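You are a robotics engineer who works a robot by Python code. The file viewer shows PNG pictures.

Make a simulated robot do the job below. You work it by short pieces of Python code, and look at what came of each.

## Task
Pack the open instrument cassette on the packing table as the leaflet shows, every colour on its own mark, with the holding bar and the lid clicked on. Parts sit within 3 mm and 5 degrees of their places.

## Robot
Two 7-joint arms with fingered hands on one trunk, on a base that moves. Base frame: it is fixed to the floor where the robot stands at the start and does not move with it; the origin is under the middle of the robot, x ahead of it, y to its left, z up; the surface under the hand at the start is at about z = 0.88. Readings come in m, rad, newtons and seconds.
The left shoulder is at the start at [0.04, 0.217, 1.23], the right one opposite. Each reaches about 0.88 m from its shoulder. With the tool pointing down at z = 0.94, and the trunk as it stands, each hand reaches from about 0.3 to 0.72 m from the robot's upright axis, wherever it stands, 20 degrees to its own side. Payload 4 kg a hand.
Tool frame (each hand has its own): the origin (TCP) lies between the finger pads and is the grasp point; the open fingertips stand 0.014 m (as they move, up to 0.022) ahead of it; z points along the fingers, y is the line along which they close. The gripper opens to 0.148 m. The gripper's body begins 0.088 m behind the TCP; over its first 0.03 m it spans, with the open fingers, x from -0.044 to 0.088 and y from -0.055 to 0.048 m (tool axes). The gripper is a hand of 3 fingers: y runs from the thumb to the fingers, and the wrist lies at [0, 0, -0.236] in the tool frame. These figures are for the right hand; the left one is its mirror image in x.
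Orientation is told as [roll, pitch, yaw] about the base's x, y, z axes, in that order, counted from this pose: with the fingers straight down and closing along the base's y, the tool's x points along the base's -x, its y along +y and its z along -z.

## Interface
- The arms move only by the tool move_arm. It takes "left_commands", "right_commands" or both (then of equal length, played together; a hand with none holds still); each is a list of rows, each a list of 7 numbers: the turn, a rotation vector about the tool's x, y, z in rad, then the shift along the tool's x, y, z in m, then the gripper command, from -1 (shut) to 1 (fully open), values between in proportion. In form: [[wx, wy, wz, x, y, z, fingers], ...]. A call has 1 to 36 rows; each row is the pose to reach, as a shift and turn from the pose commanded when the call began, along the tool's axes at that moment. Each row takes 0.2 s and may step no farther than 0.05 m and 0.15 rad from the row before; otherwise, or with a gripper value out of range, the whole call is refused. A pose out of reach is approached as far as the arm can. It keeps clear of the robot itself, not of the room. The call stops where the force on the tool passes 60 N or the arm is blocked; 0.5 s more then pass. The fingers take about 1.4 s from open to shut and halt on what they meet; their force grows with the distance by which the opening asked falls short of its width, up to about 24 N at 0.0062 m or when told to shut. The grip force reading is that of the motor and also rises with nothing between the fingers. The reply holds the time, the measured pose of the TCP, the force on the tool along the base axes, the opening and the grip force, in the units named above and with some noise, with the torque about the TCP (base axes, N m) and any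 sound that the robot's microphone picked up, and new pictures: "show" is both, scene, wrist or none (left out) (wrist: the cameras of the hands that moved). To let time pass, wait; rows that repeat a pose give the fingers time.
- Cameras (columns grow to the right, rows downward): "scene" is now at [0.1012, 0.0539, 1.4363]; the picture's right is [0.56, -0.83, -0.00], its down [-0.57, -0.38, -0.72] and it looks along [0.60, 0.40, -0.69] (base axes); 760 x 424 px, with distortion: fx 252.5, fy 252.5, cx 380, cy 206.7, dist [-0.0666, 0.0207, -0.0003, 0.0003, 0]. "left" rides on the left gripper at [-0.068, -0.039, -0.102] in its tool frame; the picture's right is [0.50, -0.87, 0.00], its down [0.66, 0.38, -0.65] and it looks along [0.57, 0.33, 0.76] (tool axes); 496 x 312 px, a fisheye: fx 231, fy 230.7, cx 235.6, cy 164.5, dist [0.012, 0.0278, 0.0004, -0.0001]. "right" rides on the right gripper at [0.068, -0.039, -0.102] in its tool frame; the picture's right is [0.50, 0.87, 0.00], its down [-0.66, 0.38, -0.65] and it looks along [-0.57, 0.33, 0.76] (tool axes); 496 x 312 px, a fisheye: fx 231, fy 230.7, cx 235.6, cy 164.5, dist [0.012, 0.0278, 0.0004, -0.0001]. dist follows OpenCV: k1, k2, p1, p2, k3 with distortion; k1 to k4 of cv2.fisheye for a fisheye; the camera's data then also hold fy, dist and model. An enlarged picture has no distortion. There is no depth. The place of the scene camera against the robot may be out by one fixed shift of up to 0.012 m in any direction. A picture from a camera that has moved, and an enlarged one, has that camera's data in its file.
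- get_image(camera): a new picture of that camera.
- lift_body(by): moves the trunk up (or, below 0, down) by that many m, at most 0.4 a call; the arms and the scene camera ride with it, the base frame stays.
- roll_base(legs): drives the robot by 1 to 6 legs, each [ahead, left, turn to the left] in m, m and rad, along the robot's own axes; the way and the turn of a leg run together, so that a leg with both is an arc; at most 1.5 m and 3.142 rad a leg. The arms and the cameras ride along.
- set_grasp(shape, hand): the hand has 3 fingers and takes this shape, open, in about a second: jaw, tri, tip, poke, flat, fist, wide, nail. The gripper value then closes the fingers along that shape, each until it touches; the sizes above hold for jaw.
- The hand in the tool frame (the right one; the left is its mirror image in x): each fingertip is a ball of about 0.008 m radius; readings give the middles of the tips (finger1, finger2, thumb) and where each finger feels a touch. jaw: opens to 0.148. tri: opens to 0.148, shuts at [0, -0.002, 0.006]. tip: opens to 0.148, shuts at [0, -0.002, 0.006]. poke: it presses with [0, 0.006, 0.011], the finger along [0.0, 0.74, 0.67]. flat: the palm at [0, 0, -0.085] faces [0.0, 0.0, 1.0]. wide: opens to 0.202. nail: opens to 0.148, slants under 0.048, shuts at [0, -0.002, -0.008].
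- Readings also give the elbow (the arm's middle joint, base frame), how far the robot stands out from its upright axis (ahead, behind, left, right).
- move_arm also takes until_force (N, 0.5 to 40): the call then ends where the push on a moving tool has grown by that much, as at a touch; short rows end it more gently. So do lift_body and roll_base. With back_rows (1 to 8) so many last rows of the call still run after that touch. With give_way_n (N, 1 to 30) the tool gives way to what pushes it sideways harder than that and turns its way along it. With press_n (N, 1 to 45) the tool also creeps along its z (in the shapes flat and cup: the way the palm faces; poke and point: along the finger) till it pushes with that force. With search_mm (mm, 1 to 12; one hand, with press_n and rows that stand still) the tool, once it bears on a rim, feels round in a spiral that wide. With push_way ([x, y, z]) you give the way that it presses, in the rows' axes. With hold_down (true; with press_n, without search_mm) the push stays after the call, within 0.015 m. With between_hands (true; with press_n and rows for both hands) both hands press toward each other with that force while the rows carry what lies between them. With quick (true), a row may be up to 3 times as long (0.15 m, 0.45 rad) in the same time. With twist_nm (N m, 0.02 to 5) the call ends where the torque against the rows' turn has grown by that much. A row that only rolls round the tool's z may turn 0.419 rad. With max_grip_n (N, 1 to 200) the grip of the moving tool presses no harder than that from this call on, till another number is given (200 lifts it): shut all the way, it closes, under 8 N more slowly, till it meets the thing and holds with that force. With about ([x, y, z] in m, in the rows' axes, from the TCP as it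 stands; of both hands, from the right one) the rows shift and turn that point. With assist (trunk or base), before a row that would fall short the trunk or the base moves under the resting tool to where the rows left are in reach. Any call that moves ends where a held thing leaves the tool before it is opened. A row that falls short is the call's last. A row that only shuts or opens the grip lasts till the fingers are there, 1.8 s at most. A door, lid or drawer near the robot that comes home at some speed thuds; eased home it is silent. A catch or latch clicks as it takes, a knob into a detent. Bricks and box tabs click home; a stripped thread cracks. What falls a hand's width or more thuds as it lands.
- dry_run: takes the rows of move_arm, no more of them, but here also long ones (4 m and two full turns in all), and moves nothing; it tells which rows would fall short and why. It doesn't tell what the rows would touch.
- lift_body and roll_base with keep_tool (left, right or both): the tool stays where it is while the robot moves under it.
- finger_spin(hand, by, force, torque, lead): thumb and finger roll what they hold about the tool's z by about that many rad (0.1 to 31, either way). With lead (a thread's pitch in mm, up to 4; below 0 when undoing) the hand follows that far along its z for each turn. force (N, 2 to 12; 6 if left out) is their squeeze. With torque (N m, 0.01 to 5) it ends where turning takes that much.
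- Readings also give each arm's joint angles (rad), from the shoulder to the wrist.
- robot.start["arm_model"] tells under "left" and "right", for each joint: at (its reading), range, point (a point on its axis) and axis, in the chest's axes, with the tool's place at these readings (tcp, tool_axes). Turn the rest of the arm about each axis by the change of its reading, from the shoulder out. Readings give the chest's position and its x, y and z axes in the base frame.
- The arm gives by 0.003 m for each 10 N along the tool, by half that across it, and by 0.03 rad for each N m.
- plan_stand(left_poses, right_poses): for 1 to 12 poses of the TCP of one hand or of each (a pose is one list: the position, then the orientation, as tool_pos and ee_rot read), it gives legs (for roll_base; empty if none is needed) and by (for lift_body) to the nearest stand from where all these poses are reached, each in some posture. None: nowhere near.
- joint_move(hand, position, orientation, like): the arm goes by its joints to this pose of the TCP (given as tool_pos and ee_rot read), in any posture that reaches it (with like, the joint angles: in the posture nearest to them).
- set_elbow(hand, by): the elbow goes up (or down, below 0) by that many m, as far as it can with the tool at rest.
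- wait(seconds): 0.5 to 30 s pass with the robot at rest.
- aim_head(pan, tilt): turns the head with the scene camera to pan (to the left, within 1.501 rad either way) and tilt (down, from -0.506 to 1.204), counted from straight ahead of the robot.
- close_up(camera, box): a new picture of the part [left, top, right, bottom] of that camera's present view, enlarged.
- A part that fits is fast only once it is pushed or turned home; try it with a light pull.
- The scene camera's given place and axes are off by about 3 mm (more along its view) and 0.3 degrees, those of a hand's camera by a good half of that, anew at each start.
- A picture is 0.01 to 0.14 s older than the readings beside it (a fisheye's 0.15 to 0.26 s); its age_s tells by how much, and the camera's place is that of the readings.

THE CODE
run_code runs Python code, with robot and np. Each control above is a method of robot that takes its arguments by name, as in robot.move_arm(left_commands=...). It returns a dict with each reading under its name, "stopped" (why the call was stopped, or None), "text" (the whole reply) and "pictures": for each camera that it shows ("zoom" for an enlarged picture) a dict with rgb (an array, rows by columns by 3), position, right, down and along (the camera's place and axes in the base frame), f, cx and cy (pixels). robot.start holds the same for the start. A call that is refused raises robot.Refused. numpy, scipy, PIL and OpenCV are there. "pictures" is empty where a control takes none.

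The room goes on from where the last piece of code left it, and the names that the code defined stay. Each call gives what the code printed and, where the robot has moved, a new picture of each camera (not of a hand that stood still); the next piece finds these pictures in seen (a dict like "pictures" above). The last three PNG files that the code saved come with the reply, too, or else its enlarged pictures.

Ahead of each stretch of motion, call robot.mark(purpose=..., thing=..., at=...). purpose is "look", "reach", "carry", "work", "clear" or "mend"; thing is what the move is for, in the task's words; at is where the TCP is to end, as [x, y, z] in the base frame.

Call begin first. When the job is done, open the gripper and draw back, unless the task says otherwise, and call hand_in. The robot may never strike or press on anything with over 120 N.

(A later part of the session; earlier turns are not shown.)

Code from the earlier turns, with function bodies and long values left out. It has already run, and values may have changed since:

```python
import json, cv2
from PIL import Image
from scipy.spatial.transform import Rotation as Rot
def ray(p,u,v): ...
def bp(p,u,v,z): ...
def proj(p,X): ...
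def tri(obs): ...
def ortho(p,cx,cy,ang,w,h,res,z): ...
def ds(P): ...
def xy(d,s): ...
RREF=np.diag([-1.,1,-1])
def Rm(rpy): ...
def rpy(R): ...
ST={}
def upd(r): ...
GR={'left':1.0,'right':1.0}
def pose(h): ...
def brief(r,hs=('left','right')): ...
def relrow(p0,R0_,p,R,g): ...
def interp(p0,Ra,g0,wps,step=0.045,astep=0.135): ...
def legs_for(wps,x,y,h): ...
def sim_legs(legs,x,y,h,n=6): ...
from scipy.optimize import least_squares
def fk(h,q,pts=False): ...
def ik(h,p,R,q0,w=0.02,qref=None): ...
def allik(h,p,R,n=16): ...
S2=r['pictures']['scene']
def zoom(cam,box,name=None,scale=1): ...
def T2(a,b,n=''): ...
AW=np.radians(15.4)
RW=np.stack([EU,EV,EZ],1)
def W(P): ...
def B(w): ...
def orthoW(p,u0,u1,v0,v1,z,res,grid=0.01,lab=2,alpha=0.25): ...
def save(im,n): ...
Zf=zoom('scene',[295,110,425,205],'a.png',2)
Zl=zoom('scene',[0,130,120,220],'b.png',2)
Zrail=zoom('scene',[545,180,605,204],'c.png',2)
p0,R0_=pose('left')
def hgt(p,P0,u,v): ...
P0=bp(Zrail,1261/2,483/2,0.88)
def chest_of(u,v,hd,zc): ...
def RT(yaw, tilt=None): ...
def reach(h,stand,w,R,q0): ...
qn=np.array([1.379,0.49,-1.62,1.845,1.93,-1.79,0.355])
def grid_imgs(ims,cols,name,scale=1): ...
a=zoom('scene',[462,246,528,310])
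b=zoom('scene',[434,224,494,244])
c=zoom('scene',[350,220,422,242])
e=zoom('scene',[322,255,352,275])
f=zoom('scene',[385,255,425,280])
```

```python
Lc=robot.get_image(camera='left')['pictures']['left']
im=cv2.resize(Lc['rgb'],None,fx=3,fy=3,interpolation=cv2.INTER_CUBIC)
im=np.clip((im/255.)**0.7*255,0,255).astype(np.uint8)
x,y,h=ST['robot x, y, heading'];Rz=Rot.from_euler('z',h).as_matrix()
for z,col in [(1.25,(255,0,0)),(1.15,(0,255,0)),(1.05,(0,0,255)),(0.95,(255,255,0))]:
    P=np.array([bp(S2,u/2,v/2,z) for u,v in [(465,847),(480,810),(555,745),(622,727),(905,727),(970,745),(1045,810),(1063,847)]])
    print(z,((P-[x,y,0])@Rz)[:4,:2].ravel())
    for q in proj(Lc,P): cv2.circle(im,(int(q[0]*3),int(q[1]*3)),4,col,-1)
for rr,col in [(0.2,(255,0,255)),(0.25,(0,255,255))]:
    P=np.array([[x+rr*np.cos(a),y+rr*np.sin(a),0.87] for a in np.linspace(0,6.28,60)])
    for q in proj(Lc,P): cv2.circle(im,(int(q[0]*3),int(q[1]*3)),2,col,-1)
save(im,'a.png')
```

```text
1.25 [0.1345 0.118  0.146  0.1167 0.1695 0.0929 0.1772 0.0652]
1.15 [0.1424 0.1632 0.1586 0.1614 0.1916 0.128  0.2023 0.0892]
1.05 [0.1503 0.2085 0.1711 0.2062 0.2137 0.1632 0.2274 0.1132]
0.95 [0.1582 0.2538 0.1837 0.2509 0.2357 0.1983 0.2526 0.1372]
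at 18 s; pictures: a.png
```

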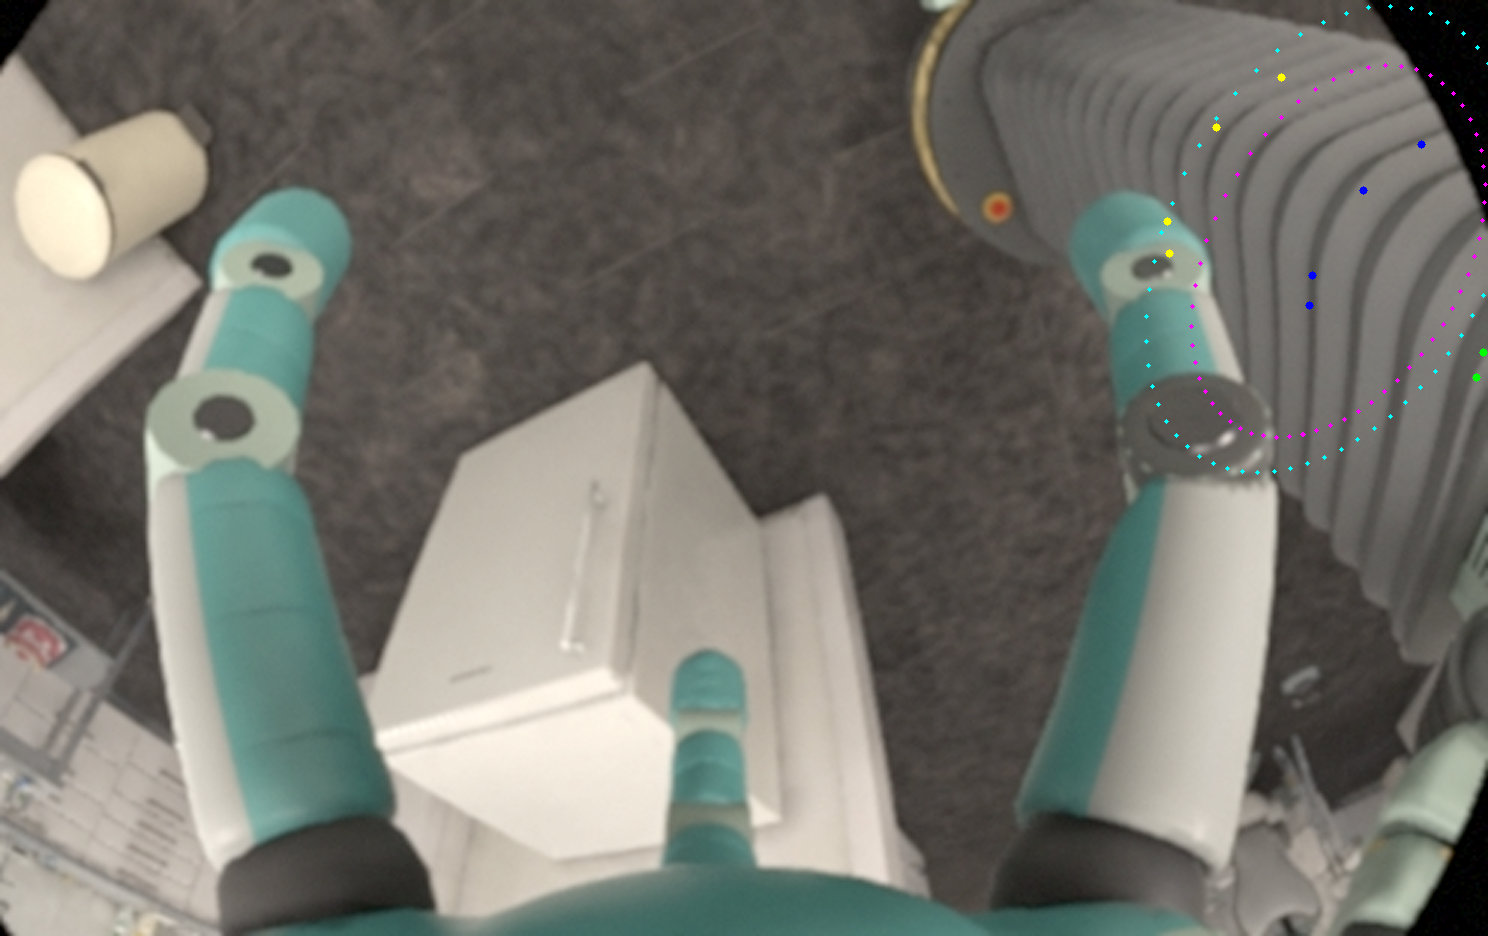

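```python
LOG=[]
def curcam(cam):
    return robot.get_image(camera=cam)['pictures'][cam]
def zat(cam,pts,name=None,pad=4,base=None,tag=''):
    base=base or curcam(cam)
    uv=proj(base,B(np.atleast_2d(pts)));H,Wd=base['rgb'].shape[:2]
    box=[max(0,uv[:,0].min()-pad),max(0,uv[:,1].min()-pad),min(Wd,uv[:,0].max()+pad),min(H,uv[:,1].max()+pad)]
    z=dict(zoom(cam,box,name));z['cam']=cam;z['tag']=tag;z['t']=ST['time_s'];z['st']=dict(ST);LOG.append(z);return z
def boxpts(u0,u1,v0,v1,z0=0.88,z1=None):
    return np.array([[u,v,z] for u in np.linspace(u0,u1,4) for v in np.linspace(v0,v1,4) for z in ([z0] if z1 is None else [z0,z1])])
REG=dict(cas=(-0.125,0.125,-0.095,0.095,0.885,0.915),left=(-0.3,-0.16,-0.1,0.17,0.88,0.9),rb=(-0.09,0.13,0.13,0.2,0.88,0.89),rack=(0.22,0.38,-0.09,0.09,0.89,0.9),burs=(0.18,0.36,0.135,0.165,0.88,0.915),lid=(0.12,0.39,0.18,0.4,0.88,0.91),bar=(0.42,0.62,0.2,0.23,0.88,0.89),yel=(0.69,0.88,0.19,0.22,0.88,0.89),cups=(-0.3,-0.2,0.12,0.17,0.88,0.91))
V0={}
bs=curcam('scene');br=curcam('right')
for k,rg in REG.items():
    V0[k,'scene']=zat('scene',boxpts(*rg),base=bs,tag=k)
    if k in('cas','left','rb','rack','burs','cups'): V0[k,'right']=zat('right',boxpts(*rg),base=br,tag=k)
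COL=['blue','yellow','green','red','purple','orange','pink','black']
MK={}
for i,c in enumerate(COL):
    MK['f'+c]=(-0.110+0.022*i,0.062,0.019,0.014);MK['n'+c]=(-0.110+0.022*i,-0.062,0.019,0.014)
MK['cg']=(0.092,-0.036,0.018,0.018);MK['cr']=(0.092,-0.075,0.018,0.018)
for c,v in zip(['pink','yellow','brown','green'],[0.081,0.060,0.039,0.018]): MK['b'+c]=(0.0712,v,0.012,0.018)
ZF=0.885
def find_mark(p,k,dbg=None,cp=None):
    u,v,w,h=MK[k];res=0.0001;m=0.006
    im=orthoW(cp or p,u-w/2-m,u+w/2+m,v-h/2-m,v+h/2+m,ZF,res,grid=0)
    lab=cv2.cvtColor(cv2.GaussianBlur(im,(0,0),1.5),cv2.COLOR_RGB2LAB).astype(float);H,Wd=im.shape[:2]
    if (im.sum(2)==0).mean()>0.15: return None
    c0=np.median(lab[H//2-15:H//2+15,Wd//2-15:Wd//2+15].reshape(-1,3),0)
    ch=c0[1:]-np.array([131,135])
    if np.linalg.norm(ch)<14: return None
    d=lab[...,1:]-np.array([131,135]);s=d@ch/(ch@ch);o=np.abs(d@np.array([-ch[1],ch[0]]))/(ch@ch)
    mask=((s>0.5)&(o<0.45)).astype(np.uint8)
    n,L=cv2.connectedComponents(cv2.morphologyEx(mask,cv2.MORPH_OPEN,np.ones((9,9),np.uint8)))
    l=L[H//2,Wd//2]
    if l==0: return None
    ys,xs=np.nonzero(L==l);ww=np.sqrt(12*xs.var())*res;hh=np.sqrt(12*ys.var())*res
    ok=abs(ww-w)<0.0012 and abs(hh-h)<0.0012 and len(xs)*res*res>0.96*ww*hh
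    c=np.array([u-w/2-m+(xs.mean()+.5)*res,v+h/2+m-(ys.mean()+.5)*res,ZF])
    if dbg: print(k,c*1000,'%.1f %.1f'%(ww*1000,hh*1000),ok)
    return proj(cp or p,B(c))[0] if ok else None
for cam in('scene','right'):
    print(cam)
    for k in MK: find_mark(V0['cas',cam],k,True)
save(orthoW(V0['cas','right'],-0.14,0.14,-0.11,0.11,0.885,0.0002,0.01,2),'a.png')
```

```text
scene
fblue [-109.7645   63.73    885.    ] 19.1 14.1 True
nblue [-110.4197  -60.9092  885.    ] 19.1 14.1 True
fyellow [-87.6518  63.6808 885.    ] 19.2 14.2 True
nyellow [-88.2696 -60.9554 885.    ] 19.0 14.0 True
fgreen [-65.5869  63.5547 885.    ] 19.0 14.1 True
ngreen [-66.2164 -61.0984 885.    ] 18.9 14.0 True
fred [-43.5095  63.4611 885.    ] 18.9 14.0 True
nred [-44.1519 -61.1906 885.    ] 18.8 14.0 True
fpurple [-21.4322  63.411  885.    ] 18.8 14.0 True
npurple [-22.0589 -61.2889 885.    ] 18.7 13.9 True
forange [  0.678   63.2663 885.    ] 18.9 14.1 True
norange [  0.0166 -61.3612 885.    ] 18.9 14.0 True
fpink [ 22.7777  63.2014 885.    ] 19.1 14.2 True
npink [ 22.1591 -61.4584 885.    ] 19.0 14.1 True
cg [ 92.0839 -36.6243 885.    ] 18.0 18.1 True
cr [ 91.8527 -73.0079 885.    ] 17.8 14.4 False
bpink [ 71.6265  80.9291 885.    ] 11.8 18.0 True
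byellow [ 71.5106  60.0209 885.    ] 11.9 18.1 True
bbrown [ 71.425   38.9162 885.    ] 11.7 17.8 True
bgreen [ 71.3167  17.7703 885.    ] 11.9 18.1 True
right
fblue [-111.5006   63.3981  885.    ] 18.5 13.3 True
nblue [-111.9658  -61.192   885.    ] 18.7 13.5 True
fyellow [-89.0351  63.4132 885.    ] 18.5 13.7 True
nyellow [-89.5646 -61.3001 885.    ] 18.5 13.6 True
fgreen [-67.083   63.3621 885.    ] 18.5 13.5 True
ngreen [-67.6377 -61.3744 885.    ] 18.4 13.6 True
fred [-45.033   63.3359 885.    ] 18.2 13.3 True
nred [-45.5942 -61.464  885.    ] 18.3 13.5 True
fpurple [-22.9498  63.2954 885.    ] 18.0 13.2 True
npurple [-23.5287 -61.601  885.    ] 18.0 13.3 True
forange [ -0.872   63.2582 885.    ] 18.5 13.6 True
norange [ -1.4599 -61.6236 885.    ] 18.5 13.7 True
fpink [ 21.2116  63.2223 885.    ] 18.7 14.0 True
npink [ 20.6188 -61.7054 885.    ] 18.7 13.9 True
cg [ 90.6324 -36.7653 885.    ] 17.7 17.8 True
cr [ 90.3972 -74.9728 885.    ] 17.4 17.6 True
bpink [ 70.2479  81.1038 885.    ] 11.4 17.5 True
byellow [ 70.168   60.0122 885.    ] 11.4 17.7 True
bbrown [ 70.0928  38.8652 885.    ] 11.2 17.3 True
bgreen [ 69.9719  17.7222 885.    ] 11.1 17.6 True
at 18 s; pictures: a.png
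```

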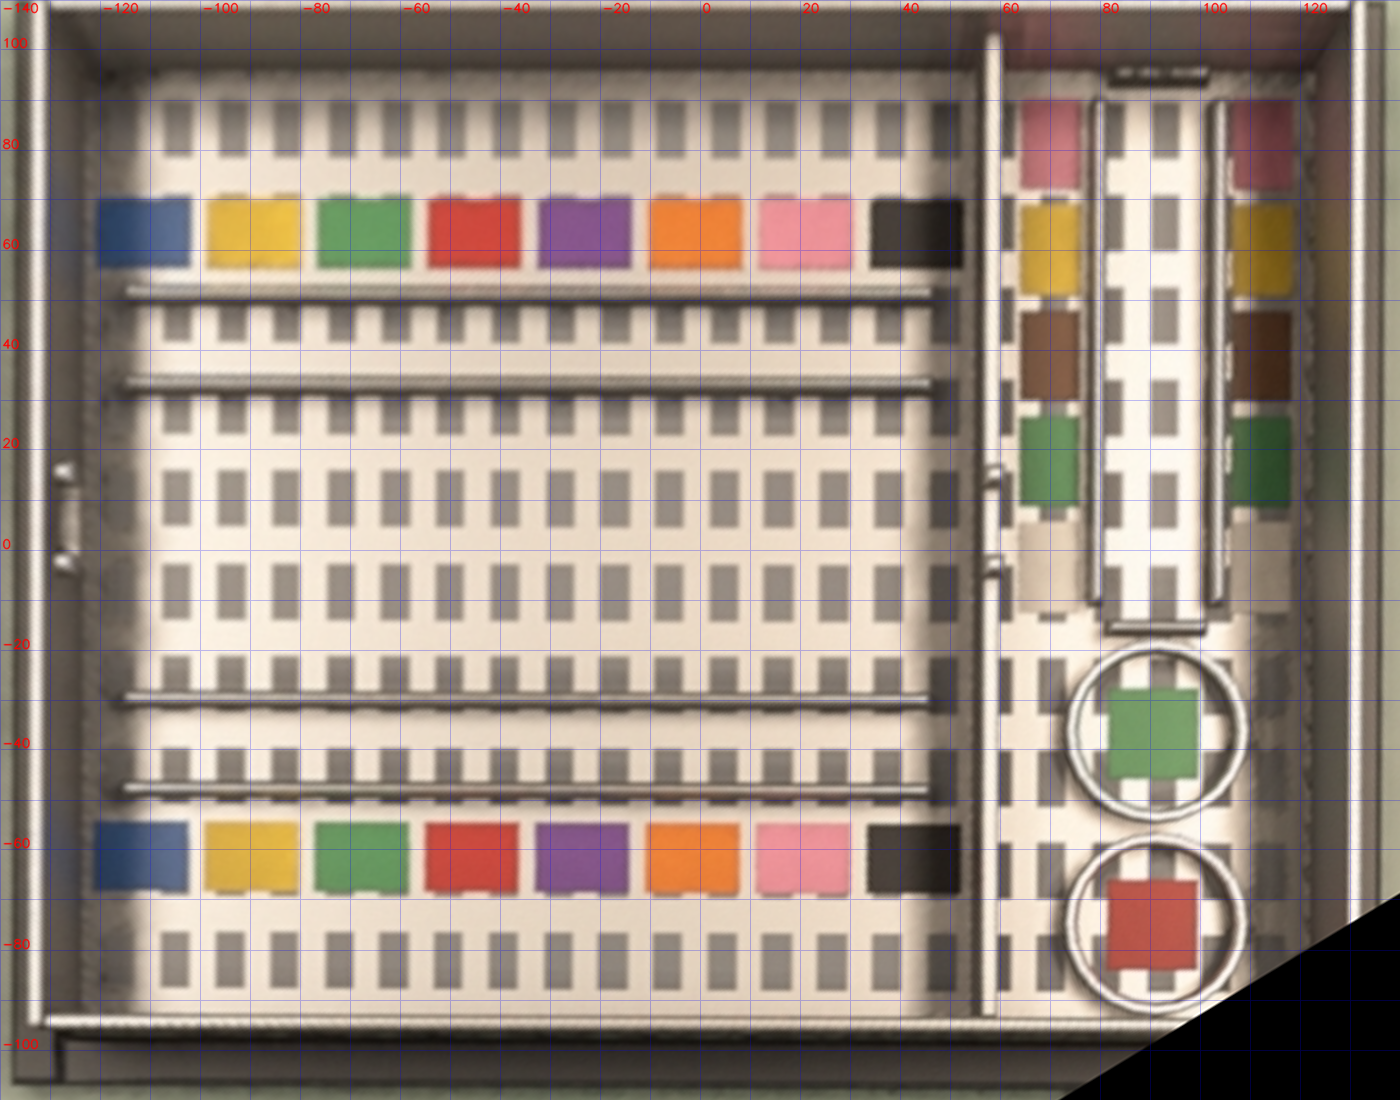

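```python
def standW():
    x,y,h=ST['robot x, y, heading'];w=W([x,y,0]);return w[0],w[1],(h-AW-np.pi+np.pi)%(2*np.pi)-np.pi
def legs_to(targets):
    x,y,h=ST['robot x, y, heading'];hd0=standW()[2]
    return legs_for([tuple(B([u,v,0])[:2])+(h+hd-hd0,) for u,v,hd in targets],x,y,h)
def mark(purpose,thing,w): robot.mark(purpose=purpose,thing=thing,at=[float(a) for a in B(w)])
legs=legs_to([(0.43,-0.415,np.radians(60))]);print(legs)
x,y,h=ST['robot x, y, heading']
print([tuple(np.round(W([q[0],q[1],0])[:2],3)) for q in sim_legs(legs,x,y,h)])
mark('reach','first rail',(0.555,0.346,0.89))
r=upd(robot.roll_base(legs=legs));brief(r);print(r['text'].splitlines()[-2:],standW())
r=upd(robot.lift_body(by=-0.09));brief(r);print(ST['chest position'])
```

```text
[[-0.15283845340235166, -0.40745527184915376, 1.0263856024139308]]
[(np.float64(0.09), np.float64(-0.506)), (np.float64(0.162), np.float64(-0.512)), (np.float64(0.235), np.float64(-0.505)), (np.float64(0.305), np.float64(-0.486)), (np.float64(0.37), np.float64(-0.456)), (np.float64(0.43), np.float64(-0.415))]
t=21.3 stopped=None
 left pos [1.4956, 0.3249, 1.2627] rot [0.001, 0.002, -1.797] F [0.1, 0.6, -0.8] T [-0.01, 0.0, -0.01] w 0.1476 gf 0.0
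 right pos [1.0298, 0.3518, 1.2737] rot [-0.001, -0.001, -1.8] F [-0.3, 0.2, 0.9] T [0.01, -0.01, 0.01] w 0.1478 gf 0.1
['chest axes: [[-0.2254, -0.9743, -0.0034], [0.9743, -0.2254, -0.0014], [0.0006, -0.0037, 1.0]]', 'head pan, tilt: [0.0, 0.752]'] (np.float64(0.4282253766617888), np.float64(-0.41213146696534114), np.float64(1.0748119487826662))
t=23.1 stopped=None
 left pos [1.4955, 0.324, 1.1721] rot [0.0, 0.002, -1.797] F [0.1, -0.1, 0.0] T [0.02, 0.0, 0.01] w 0.1476 gf 0.1
 right pos [1.0307, 0.3526, 1.1831] rot [-0.002, -0.001, -1.8] F [-0.2, -1.7, -0.4] T [-0.03, 0.0, -0.03] w 0.1478 gf 0.1
[1.0865, 0.797, 1.1999]
at 23 s; pictures: scene, right, left
```

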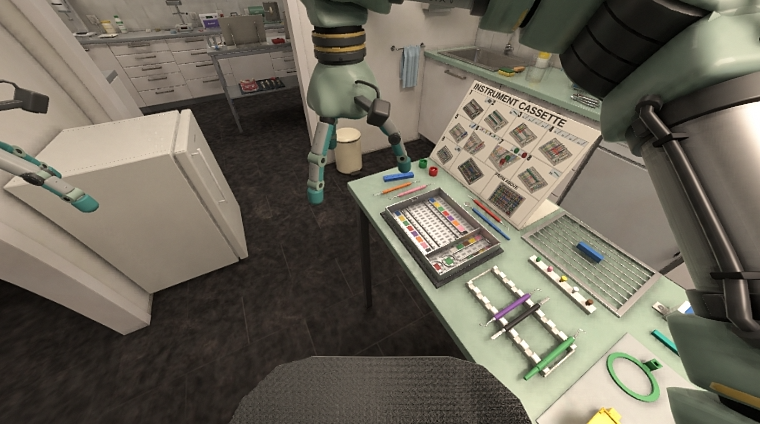

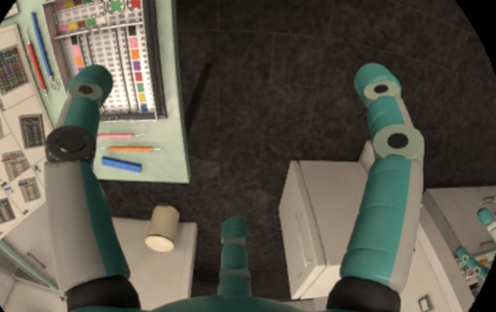

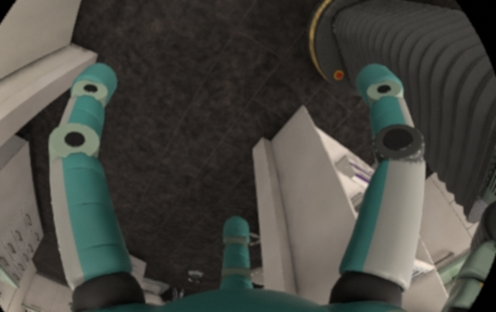

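```python
a=zoom('scene',[455,85,535,135],'a.png',2)
b=zoom('scene',[432,115,512,165],'b.png',2)
c=zoom('scene',[505,110,595,200],'c.png',2)
bs=curcam('scene');br=curcam('right')
V1={}
for k in('cas','left','rb','rack','burs','lid','cups'):
    V1[k,'scene']=zat('scene',boxpts(*REG[k]),base=bs,tag=k)
V1['cas','right']=zat('right',boxpts(*REG['cas']),base=br,tag='cas')
for cam in('scene','right'):
    print(cam)
    for k in MK: find_mark(V1['cas',cam],k,True)
```

```text
scene
fblue [-110.4442   63.1223  885.    ] 19.2 14.1 True
nblue [-111.0152  -61.7873  885.    ] 19.3 14.1 True
fyellow [-88.2    62.971 885.   ] 19.2 14.2 True
nyellow [-88.626 -61.906 885.   ] 19.0 14.0 True
fgreen [-66.0823  62.9222 885.    ] 19.0 14.0 True
ngreen [-66.5752 -62.0208 885.    ] 19.1 14.0 True
fred [-43.9519  62.7912 885.    ] 18.9 14.0 True
nred [-44.4163 -62.1556 885.    ] 18.8 13.7 True
fpurple [-21.8161  62.7401 885.    ] 18.7 13.8 True
npurple [-22.29   -62.2435 885.    ] 18.9 13.7 True
forange [  0.3339  62.5559 885.    ] 19.0 14.1 True
norange [ -0.1568 -62.3752 885.    ] 18.8 13.8 True
fpink [ 22.43    62.4324 885.    ] 19.1 14.1 True
npink [ 21.9739 -62.5096 885.    ] 18.9 13.9 True
cg [ 91.9227 -37.6236 885.    ] 18.1 18.0 True
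cr [ 91.8005 -73.3308 885.    ] 17.8 12.7 False
bpink [ 71.4277  80.1113 885.    ] 12.3 17.8 True
byellow [ 71.3015  59.1449 885.    ] 12.4 18.1 True
bbrown [ 71.2886  38.0815 885.    ] 12.2 17.8 True
bgreen [ 71.1003  16.8859 885.    ] 12.3 18.1 True
right
fblue [-109.7986   62.2348  885.    ] 30.7 25.6 False
nblue [-110.6672  -59.0824  885.    ] 19.2 13.5 True
nyellow [-87.8946 -59.2119 885.    ] 18.4 13.4 True
ngreen [-65.9455 -59.3635 885.    ] 18.3 13.6 True
nred [-43.7611 -59.5233 885.    ] 18.2 13.3 True
fpurple [-26.5593  60.6401 885.    ] 23.1 25.5 False
npurple [-21.7508 -59.75   885.    ] 18.1 13.1 True
forange [  0.8983  64.8569 885.    ] 18.7 13.8 True
norange [  0.3194 -59.8654 885.    ] 18.4 13.6 True
fpink [ 22.9612  64.6868 885.    ] 19.0 14.3 True
npink [ 22.3343 -60.0119 885.    ] 18.7 13.9 True
cg [ 92.1603 -35.2872 885.    ] 17.7 17.8 True
cr [ 91.9409 -72.9633 885.    ] 17.5 16.7 False
bpink [ 71.7531  82.3578 885.    ] 11.7 17.8 True
byellow [ 71.6464  61.3327 885.    ] 11.8 18.0 True
bbrown [ 71.5865  40.296  885.    ] 11.4 17.4 True
bgreen [ 71.3944  19.1956 885.    ] 11.4 17.7 True
at 23 s; pictures: a.png, b.png, c.png
```

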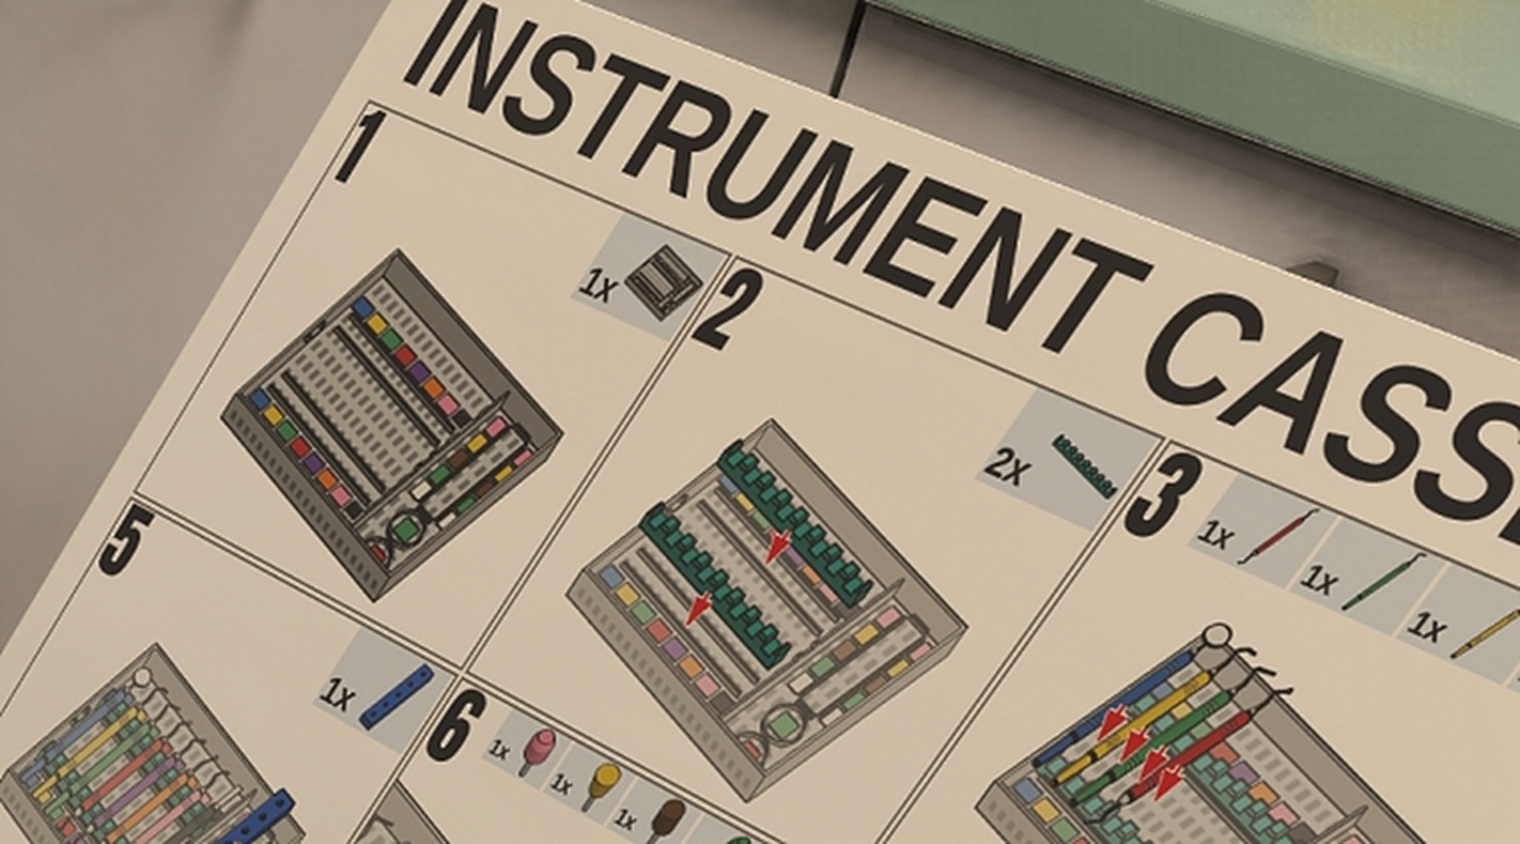

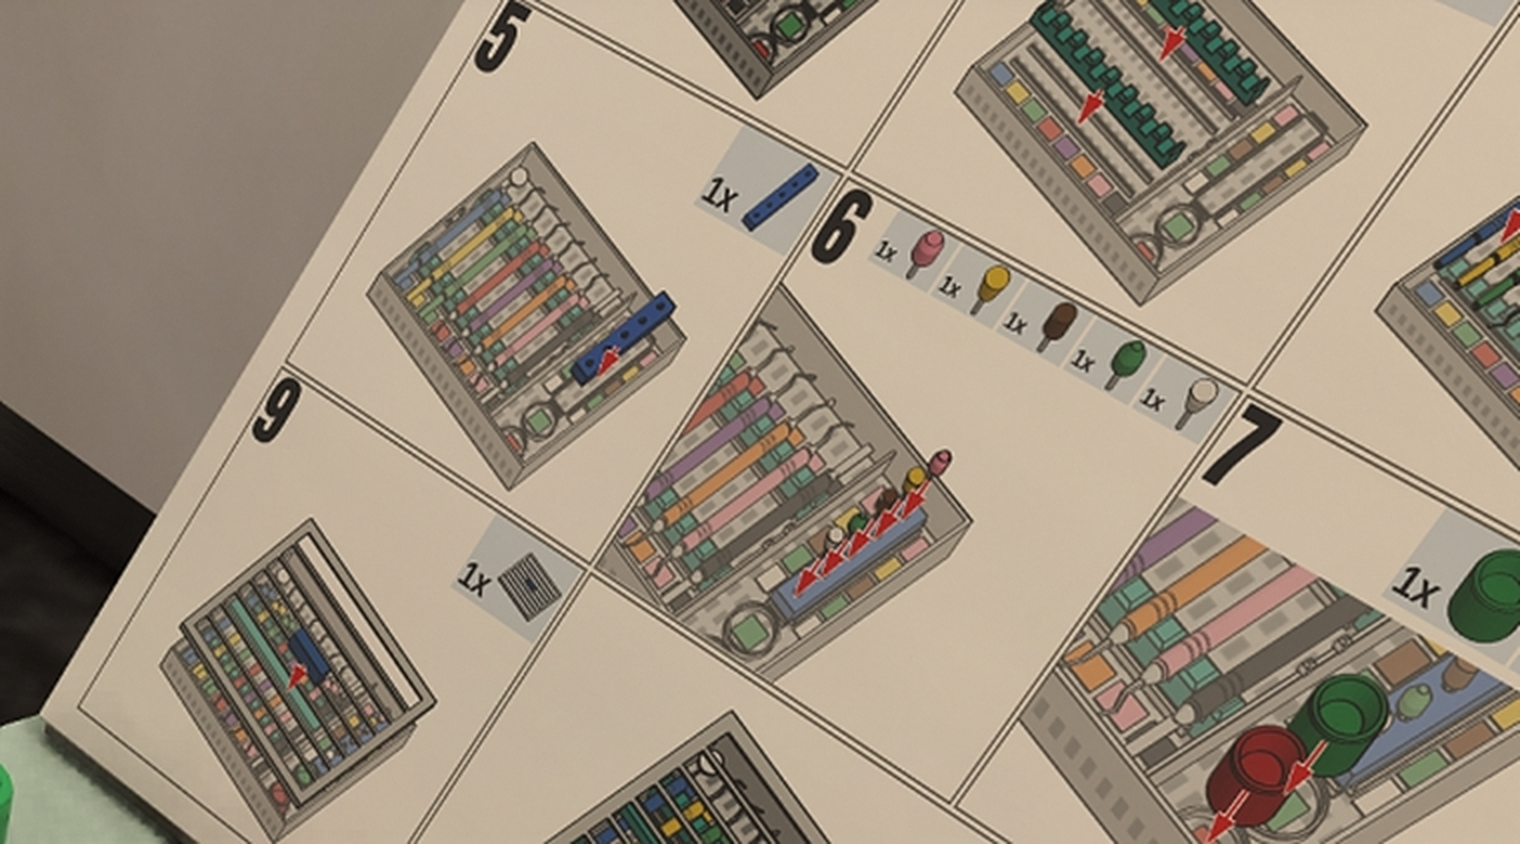

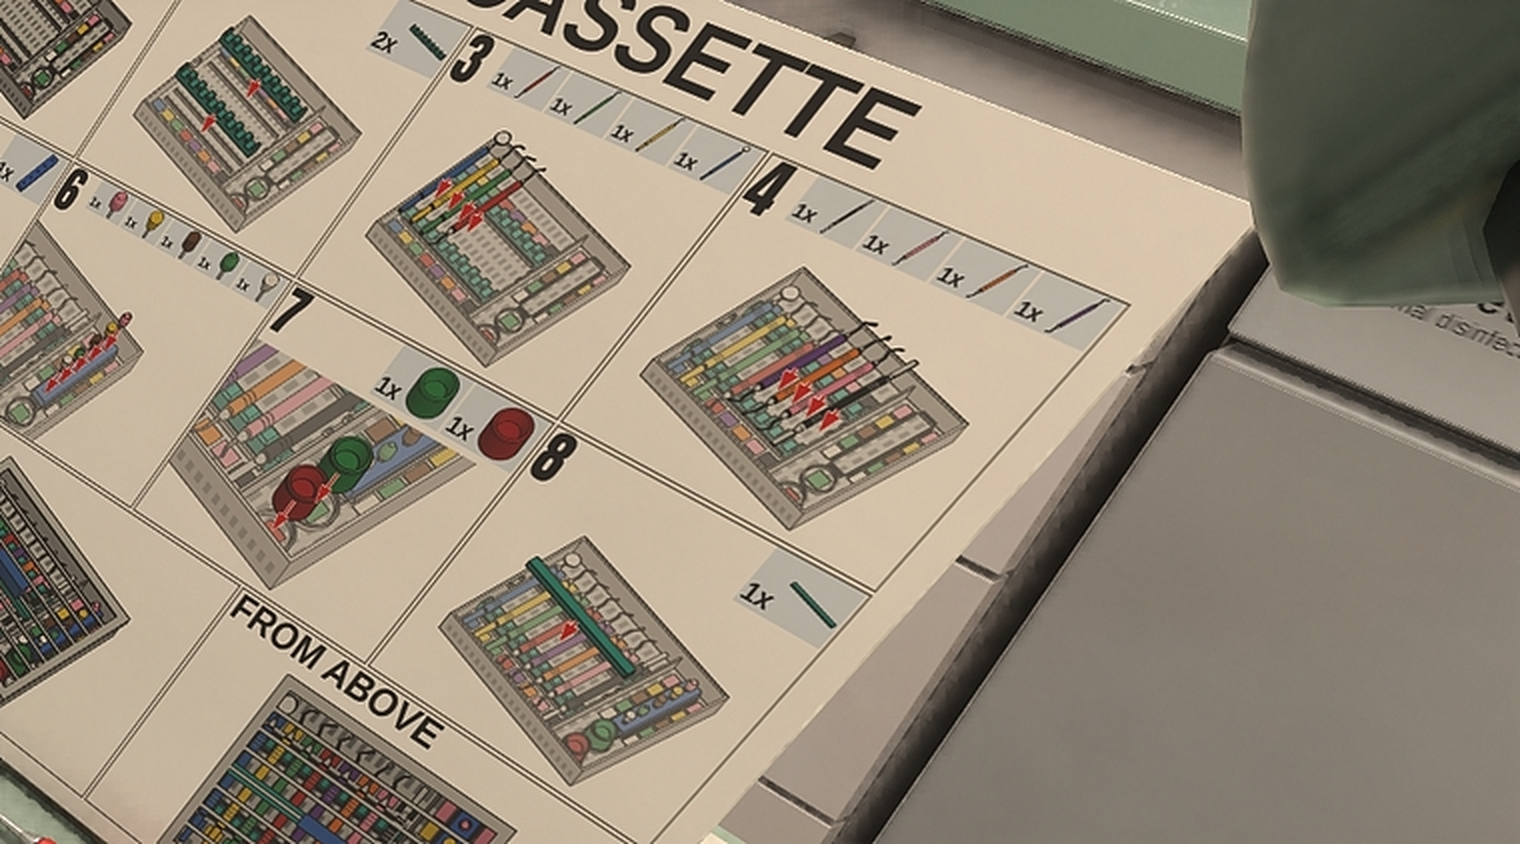

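```python
for i in range(3):
    r=robot.get_image(camera='right');p=r['pictures']['right'];print(p['position'],p['along'],p['right'],r.get('right_tool_pos'),r.get('right_ee_rot'),list(r.keys())[:6])
CAL={'right':np.zeros(6),'scene':np.zeros(6),'left':np.zeros(6)}
def camR(p):
    M=np.stack([p['right'],p['down'],p['along']],1);U,_,Vt=np.linalg.svd(M);return U@Vt
def cor(p,c=None,extra=None):
    c=CAL[p['cam']] if c is None else c
    if extra is not None: c=c+extra
    M=camR(p);q=dict(p);q['position']=np.array(p['position'])+M@c[:3];M2=M@Rot.from_rotvec(c[3:]).as_matrix()
    q['right'],q['down'],q['along']=M2[:,0],M2[:,1],M2[:,2];return q
OBS=[]
def add_obs(z,dbg=False,skip=()):
    o={}
    for k in MK:
        if k in skip: continue
        uv=find_mark(z,k,dbg,cp=cor(z))
        if uv is not None: o[k]=uv
    if o: OBS.append((z,o))
    return len(o)
for z in (V0['cas','scene'],V0['cas','right'],V1['cas','scene']): print(add_obs(z))
print(add_obs(V1['cas','right'],skip=('nblue',)))
FREE=['cg','cr','bpink','byellow','bbrown','bgreen']
def mk_world(x):
    cu,cv_,cz,cy,rowv=x[:5];c,s=np.cos(cy),np.sin(cy);out={}
    for k,(u,v,_,_) in MK.items():
        if k in FREE: i=FREE.index(k);u+=x[5+2*i];v+=x[6+2*i]
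        else: v=np.sign(v)*(0.062+rowv)
        out[k]=B([cu+c*u-s*v,cv_+s*u+c*v,ZF+cz])
    return out
def run_ba(verbose=True):
    n=len(OBS);nx=5+2*len(FREE)
    def f(x):
        M=mk_world(x);res=[];cal={'right':x[nx:nx+6],'scene':x[nx+6:nx+12]}
        for j,(z,o) in enumerate(OBS):
            ex=x[nx+12+6*j:nx+18+6*j];q=cor(z,cal[z['cam']],ex);P=np.array([M[k] for k in o]);dist=(P-q['position'])@q['along']
            e=(proj(q,P)-np.array(list(o.values())))*dist[:,None]/z['f'];res.append(e.ravel()/0.0001)
            res.append(ex/np.array([.0002]*3+[.0006]*3))
        res.append(cal['right']/np.array([.0015]*3+[.002]*3));res.append(cal['scene']/np.array([.005]*3+[.004]*3));res.append(x[4:nx]/0.002)
        return np.concatenate(res)
    s=least_squares(f,np.zeros(nx+12+6*n),x_scale=0.001,loss='soft_l1');x=s.x
    C=np.linalg.inv(s.jac.T@s.jac);sd=np.sqrt(np.diag(C))
    if verbose:
        print('cassette',x[:5]*1000,'+-',sd[:5]*1000);print('free',{k:(np.array(MK[k][:2])+x[5+2*i:7+2*i])*1000 for i,k in enumerate(FREE)})
        print('right',x[nx:nx+6]*1000,'+-',sd[nx:nx+6]*1000);print('scene',x[nx+6:nx+12]*1000,'+-',sd[nx+6:nx+12]*1000);print('rms',np.sqrt(np.mean(s.fun**2)))
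        for j,(z,o) in enumerate(OBS): print(z['cam'],z['t'],len(o),x[nx+12+6*j:nx+18+6*j]*1000)
    CAL['right']=x[nx:nx+6];CAL['scene']=x[nx+6:nx+12]
    return x
xba=run_ba()
```

```text
[1.0069 0.4259 1.2852] [ 0.1896 -0.6251 -0.7572] [ 0.9566  0.2914 -0.0009] None None ['stopped', 'text', 'taken', 'pictures']
[1.0069 0.4259 1.2852] [ 0.1896 -0.6251 -0.7572] [ 0.9566  0.2914 -0.0009] None None ['stopped', 'text', 'taken', 'pictures']
[1.0069 0.4259 1.2852] [ 0.1896 -0.6251 -0.7572] [ 0.9566  0.2914 -0.0009] None None ['stopped', 'text', 'taken', 'pictures']
19
20
19
13
cassette [ 0.8565  1.8084  1.3257 -4.2073  0.1045] +- [0.629  0.7195 1.6508 1.8928 0.0394]
free {'cg': array([ 91.5084, -37.0676]), 'cr': array([ 91.3926, -75.1032]), 'bpink': array([70.599 , 80.0244]), 'byellow': array([70.5883, 59.1133]), 'bbrown': array([70.6445, 38.1181]), 'bgreen': array([70.584 , 17.0591])}
right [-0.8934  0.4012  0.3059  1.1942  0.3806  0.2016] +- [0.9829 1.1784 1.2697 1.3112 1.5836 1.5774]
scene [ 2.3068 -1.4122  2.5917 -0.9397 -0.863   0.2073] +- [0.8014 1.3624 1.2629 0.8054 1.8869 1.4294]
rms 0.9281487800198234
scene 17.7 19 [-0.1979  0.0527 -0.1381  0.1674 -1.2795  0.3998]
right 17.7 20 [-1.4716 -0.1948  0.7219 -0.0592 -0.6671  0.1587]
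scene 23.1 19 [ 0.2075 -0.0551  0.1448 -0.1908  1.0779 -0.3918]
right 23.1 13 [ 0.4785  0.2149 -0.5367  0.1562  0.7989 -0.1389]
at 23 s; pictures: none, as the robot has not moved
```

```python
from scipy.spatial.transform import Slerp
from scipy.ndimage import gaussian_filter1d
def gcmd(width): return float(np.clip(width/0.074-1,-1,1))
def poseW(h='right'):
    p,R=pose(h);return W(p),R
def yawW(R): 
    return (np.degrees(rpy(R)[2]-AW-np.pi)+180)%360-180
def plan(h,wps,step=0.042,astep=0.125,blend=0.04,ease=True,g0=None):
    """wps: (w, R, g[, step]) in W; returns list of (p,R,g) in base frame, corners rounded, eased ends"""
    p,R=pose(h);g=GR[h] if g0 is None else g0
    P=[p];Rs=[R];G=[g];S=[0.];T=[0.]
    for w in wps:
        p1=B(w[0]);R1=Rs[-1] if w[1] is None else w[1];g1=G[-1] if w[2] is None else w[2];st=w[3] if len(w)>3 else step
        a=np.linalg.norm(Rot.from_matrix(Rs[-1].T@R1).as_rotvec());L=np.linalg.norm(p1-P[-1])
        T.append(T[-1]+max(L/st,a/astep,abs(g1-G[-1])/0.28,1e-3));P.append(p1);Rs.append(R1);G.append(g1)
    P=np.array(P);T=np.array(T);sl=Slerp(T,Rot.from_matrix(np.array(Rs)))
    # box-filter in time: rounds corners and eases the ends
    wdt=min(2.0,T[-1]) if ease else 0.0
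    n=max(1,int(np.ceil(T[-1]+wdt-1e-6)));out=[]
    for i in range(1,n+1):
        t=(T[-1]+wdt)*i/n;ts=np.clip(np.linspace(t-wdt,t,21),0,T[-1])
        out.append((np.array([np.interp(ts,T,P[:,k]).mean() for k in range(3)]),sl(ts).mean().as_matrix(),float(np.interp(ts,T,G).mean())))
    return out
def rows_of(h,path):
    p0,R0_=pose(h);return [relrow(p0,R0_,*q) for q in path]
def dry(h,path):
    rows=rows_of(h,path)
    if len(rows)>36: rows=[rows[i] for i in np.linspace(0,len(rows)-1,36).round().astype(int)]
    print(len(path),'rows;',robot.dry_run(**{h+'_commands':rows})['text'].split('fingertips')[0])
def tell(r,h='right'):
    w,R=poseW(h);e=np.degrees(rpy(Rot.from_euler('z',-AW-np.pi).as_matrix()@R))
    print('t=%.1f stop=%s W=%s rpy=%s F=%s T=%s w=%.4f gf=%.1f'%(r['time_s'],r['stopped'],np.round(w*1000,1),np.round(e,2),np.round(np.array(r[h+'_wrist_force'])@RW,1),np.round(np.array(r[h+'_wrist_torque'])@RW,2),r[h+'_width'],r[h+'_finger_force']))
    known=('time_s','left_','right_','trunk','robot x','stands','chest','head')
    for l in r['text'].splitlines():
        if not l.startswith(known) or (l.startswith(h) and ('touch' in l or 'mean' in l)): print('   |',l)
def run(h,path,**kw):
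    while path:
        part,path=path[:36],path[36:]
        r=upd(robot.move_arm(**{h+'_commands':rows_of(h,part)},**kw));GR[h]=part[-1][2]
        if r['stopped']: break
    tell(r,h);return r
def go(wps,h='right',step=0.042,ease=True,hold=0,**kw):
    path=plan(h,wps,step=step,ease=ease);path+= [path[-1]]*hold
    return run(h,path,**kw)
print(poseW()[0],yawW(poseW()[1]))
wps=[((0.18,0.0,1.08),RT(10),0.2),((0.40,0.22,1.01),RT(-55),gcmd(0.036)),((0.555,0.335,0.975),RT(-93.6),gcmd(0.036))]
path=plan('right',wps);dry('right',path)
```

```text
[ 0.0126 -0.2412  1.1831] 61.46759687645181
24 rows; every row is in reach
right
at 23 s; pictures: scene
```

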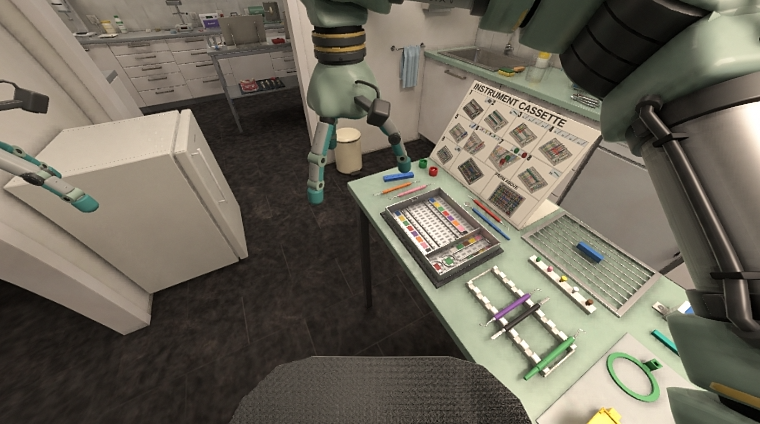

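```python
mark('reach','first rail',(0.555,0.351,0.90))
upd(robot.aim_head(pan=-0.75,tilt=0.72))
wps=[((0.18,0.0,1.08),RT(10),0.2),((0.42,0.25,1.01),RT(-58),gcmd(0.036)),((0.555,0.351,0.965),RT(-93.6),gcmd(0.036))]
r=go(wps);print(ST['right_fingertips'],ST['right_joint angles'],ST['chest position'])
zs=zat('scene',boxpts(0.45,0.66,0.3,0.4,0.88,1.06),'a.png')
save(cv2.resize(zs['rgb'],None,fx=2,fy=2,interpolation=cv2.INTER_CUBIC),'a.png')
zr=zat('right',boxpts(0.50,0.66,0.32,0.38,0.88,0.9))
save(cv2.resize(zr['rgb'],None,fx=2,fy=2,interpolation=cv2.INTER_CUBIC),'b.png')
```

```text
t=30.6 stop=None W=[556.5 352.6 964.6] rpy=[ -0.29  -0.11 -93.53] F=[-0.3 -0.8  0.3] T=[-0.01  0.03 -0.02] w=0.0356 gf=0.0
   | right joints allow a turn about the tool's z of: [1.571, -4.538]
[[0.0217, 0.013, 0.0057], [-0.0213, 0.0129, 0.0055], [0.0003, -0.0252, 0.0055]] [2.258, 1.745, -2.047, 1.262, 2.15, -2.15, 1.414] [1.0833, 0.7991, 1.1966]
at 31 s; pictures: scene, right, a.png, b.png
```

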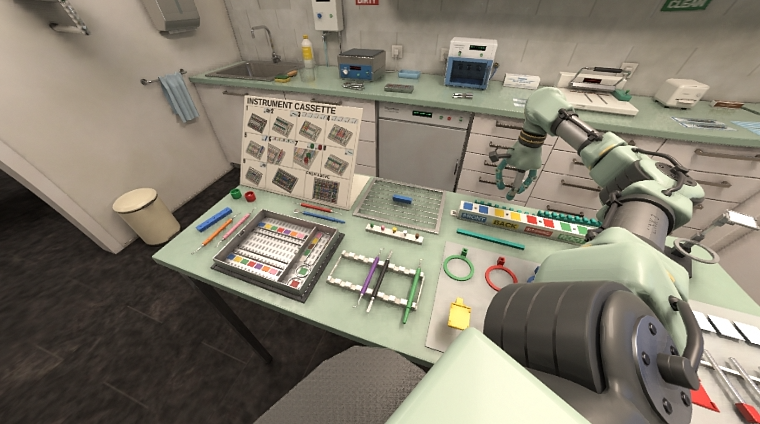

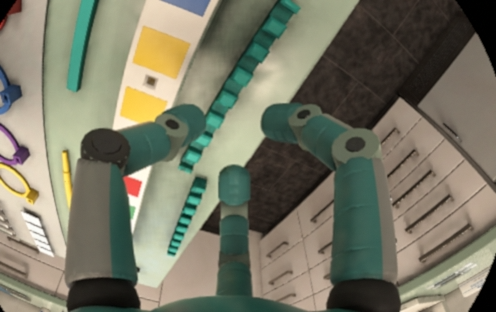

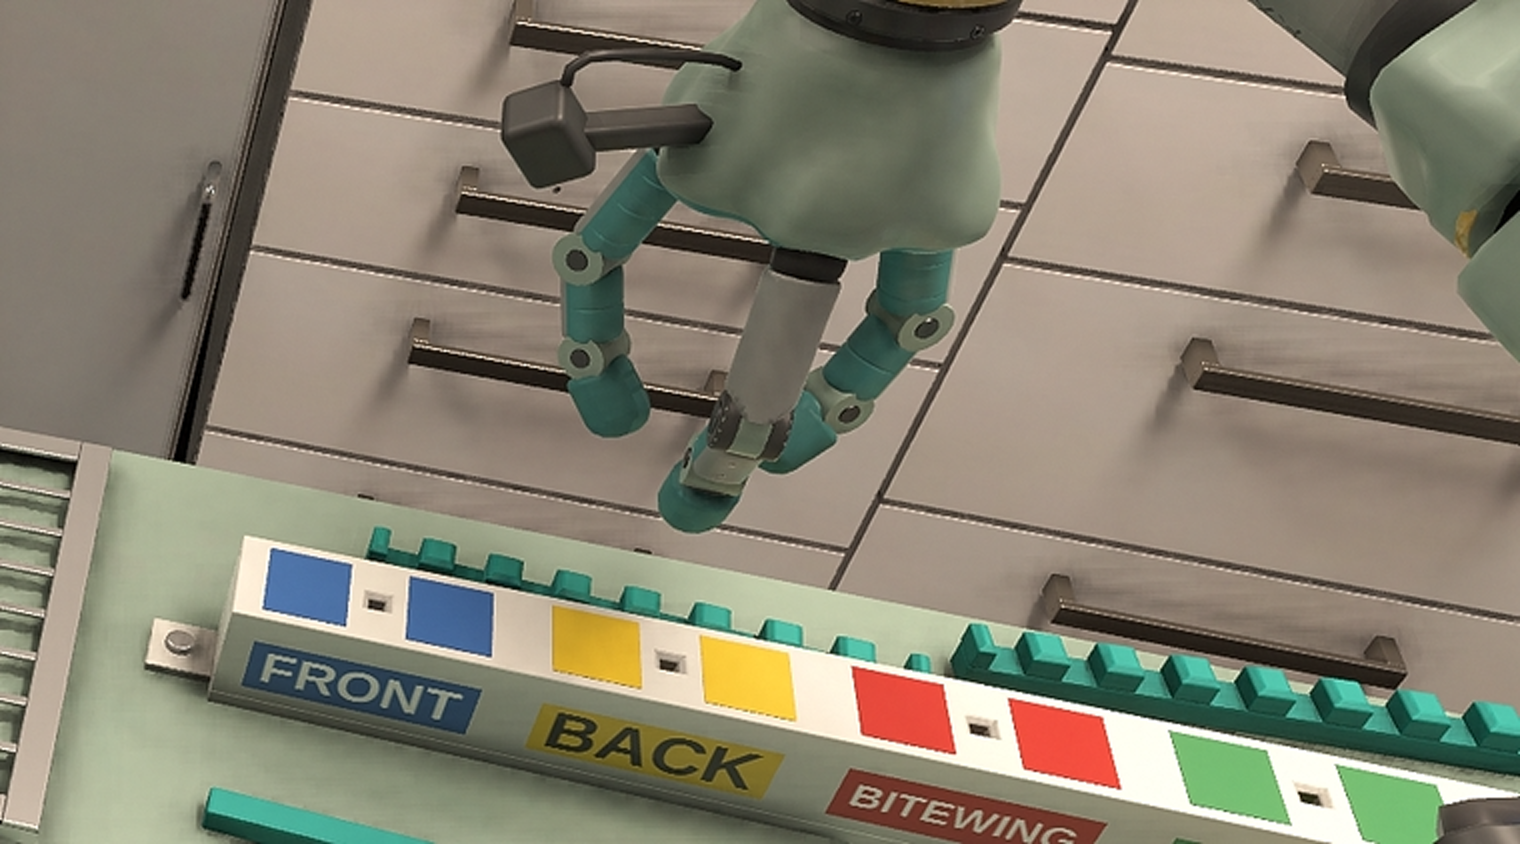

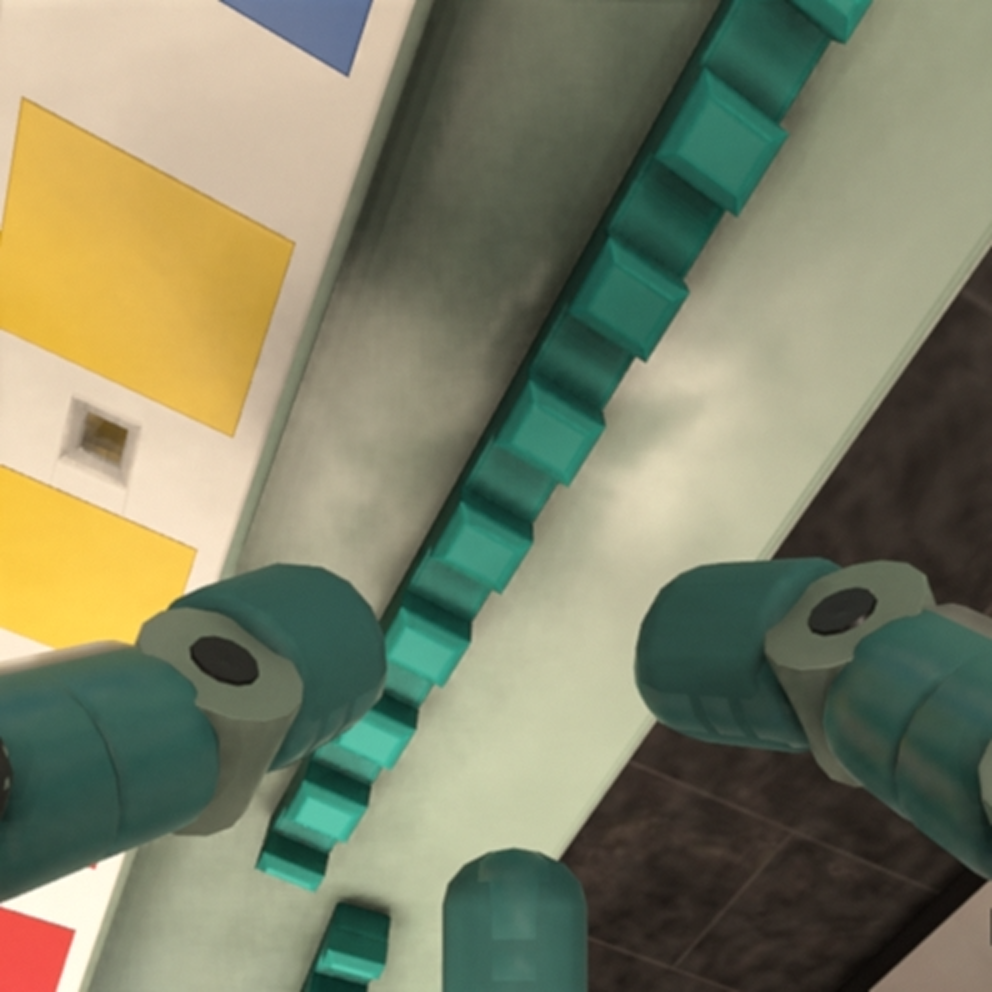

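```python
def toolray(z,u,v,h='right'):
    st=z['st'];p=np.array(st[h+'_tool_pos']);R=Rm(st[h+'_ee_rot']);o,d=ray(cor(z),u,v);return R.T@(o-p),R.T@d
def hitplane(o,d,n,c): n=np.array(n,float);return o+d*(c-o@n)/(d@n)
full=dict(curcam('right'));full.update(cam='right',st=dict(ST))
for z,(u,v),c in [(zr,(223/2,660/2),0.008),(full,(104,144),0.011)]:
    print('thumb hub',hitplane(*toolray(z,u,v),[1,0,0],c))
n1=np.array([0.5,-0.866,0])
for z,(u,v),c in [(zr,(842/2,610/2),0.008),(full,(355,144),0.009),(zs,(581/2,358/2),0.008),(zs,(576/2,260/2),0.009)]:
    P=hitplane(*toolray(z,u,v),n1,c);print('f1 hub',P,P@[0.866,0.5,0])
zr2=zat('right',boxpts(0.46,0.56,0.335,0.365,0.88,0.9))
ZT=0.8815
ims=[orthoW(cor(z),0.45,0.67,0.30,0.38,ZT+0.017,0.00015,0.005,2) for z in (zr,zr2,zs)]
save(np.vstack(ims),'a.png')
```

```text
thumb hub [ 0.008  -0.0374 -0.0149]
thumb hub [ 0.011  -0.0567 -0.0462]
f1 hub [ 0.04    0.0139 -0.0093] 0.041595321357232026
f1 hub [ 0.0508  0.0189 -0.0422] 0.05347587233942526
f1 hub [ 0.0382  0.0128 -0.0139] 0.03953670237171732
f1 hub [ 0.0493  0.018  -0.0455] 0.05167380510407396
at 31 s; pictures: a.png
```

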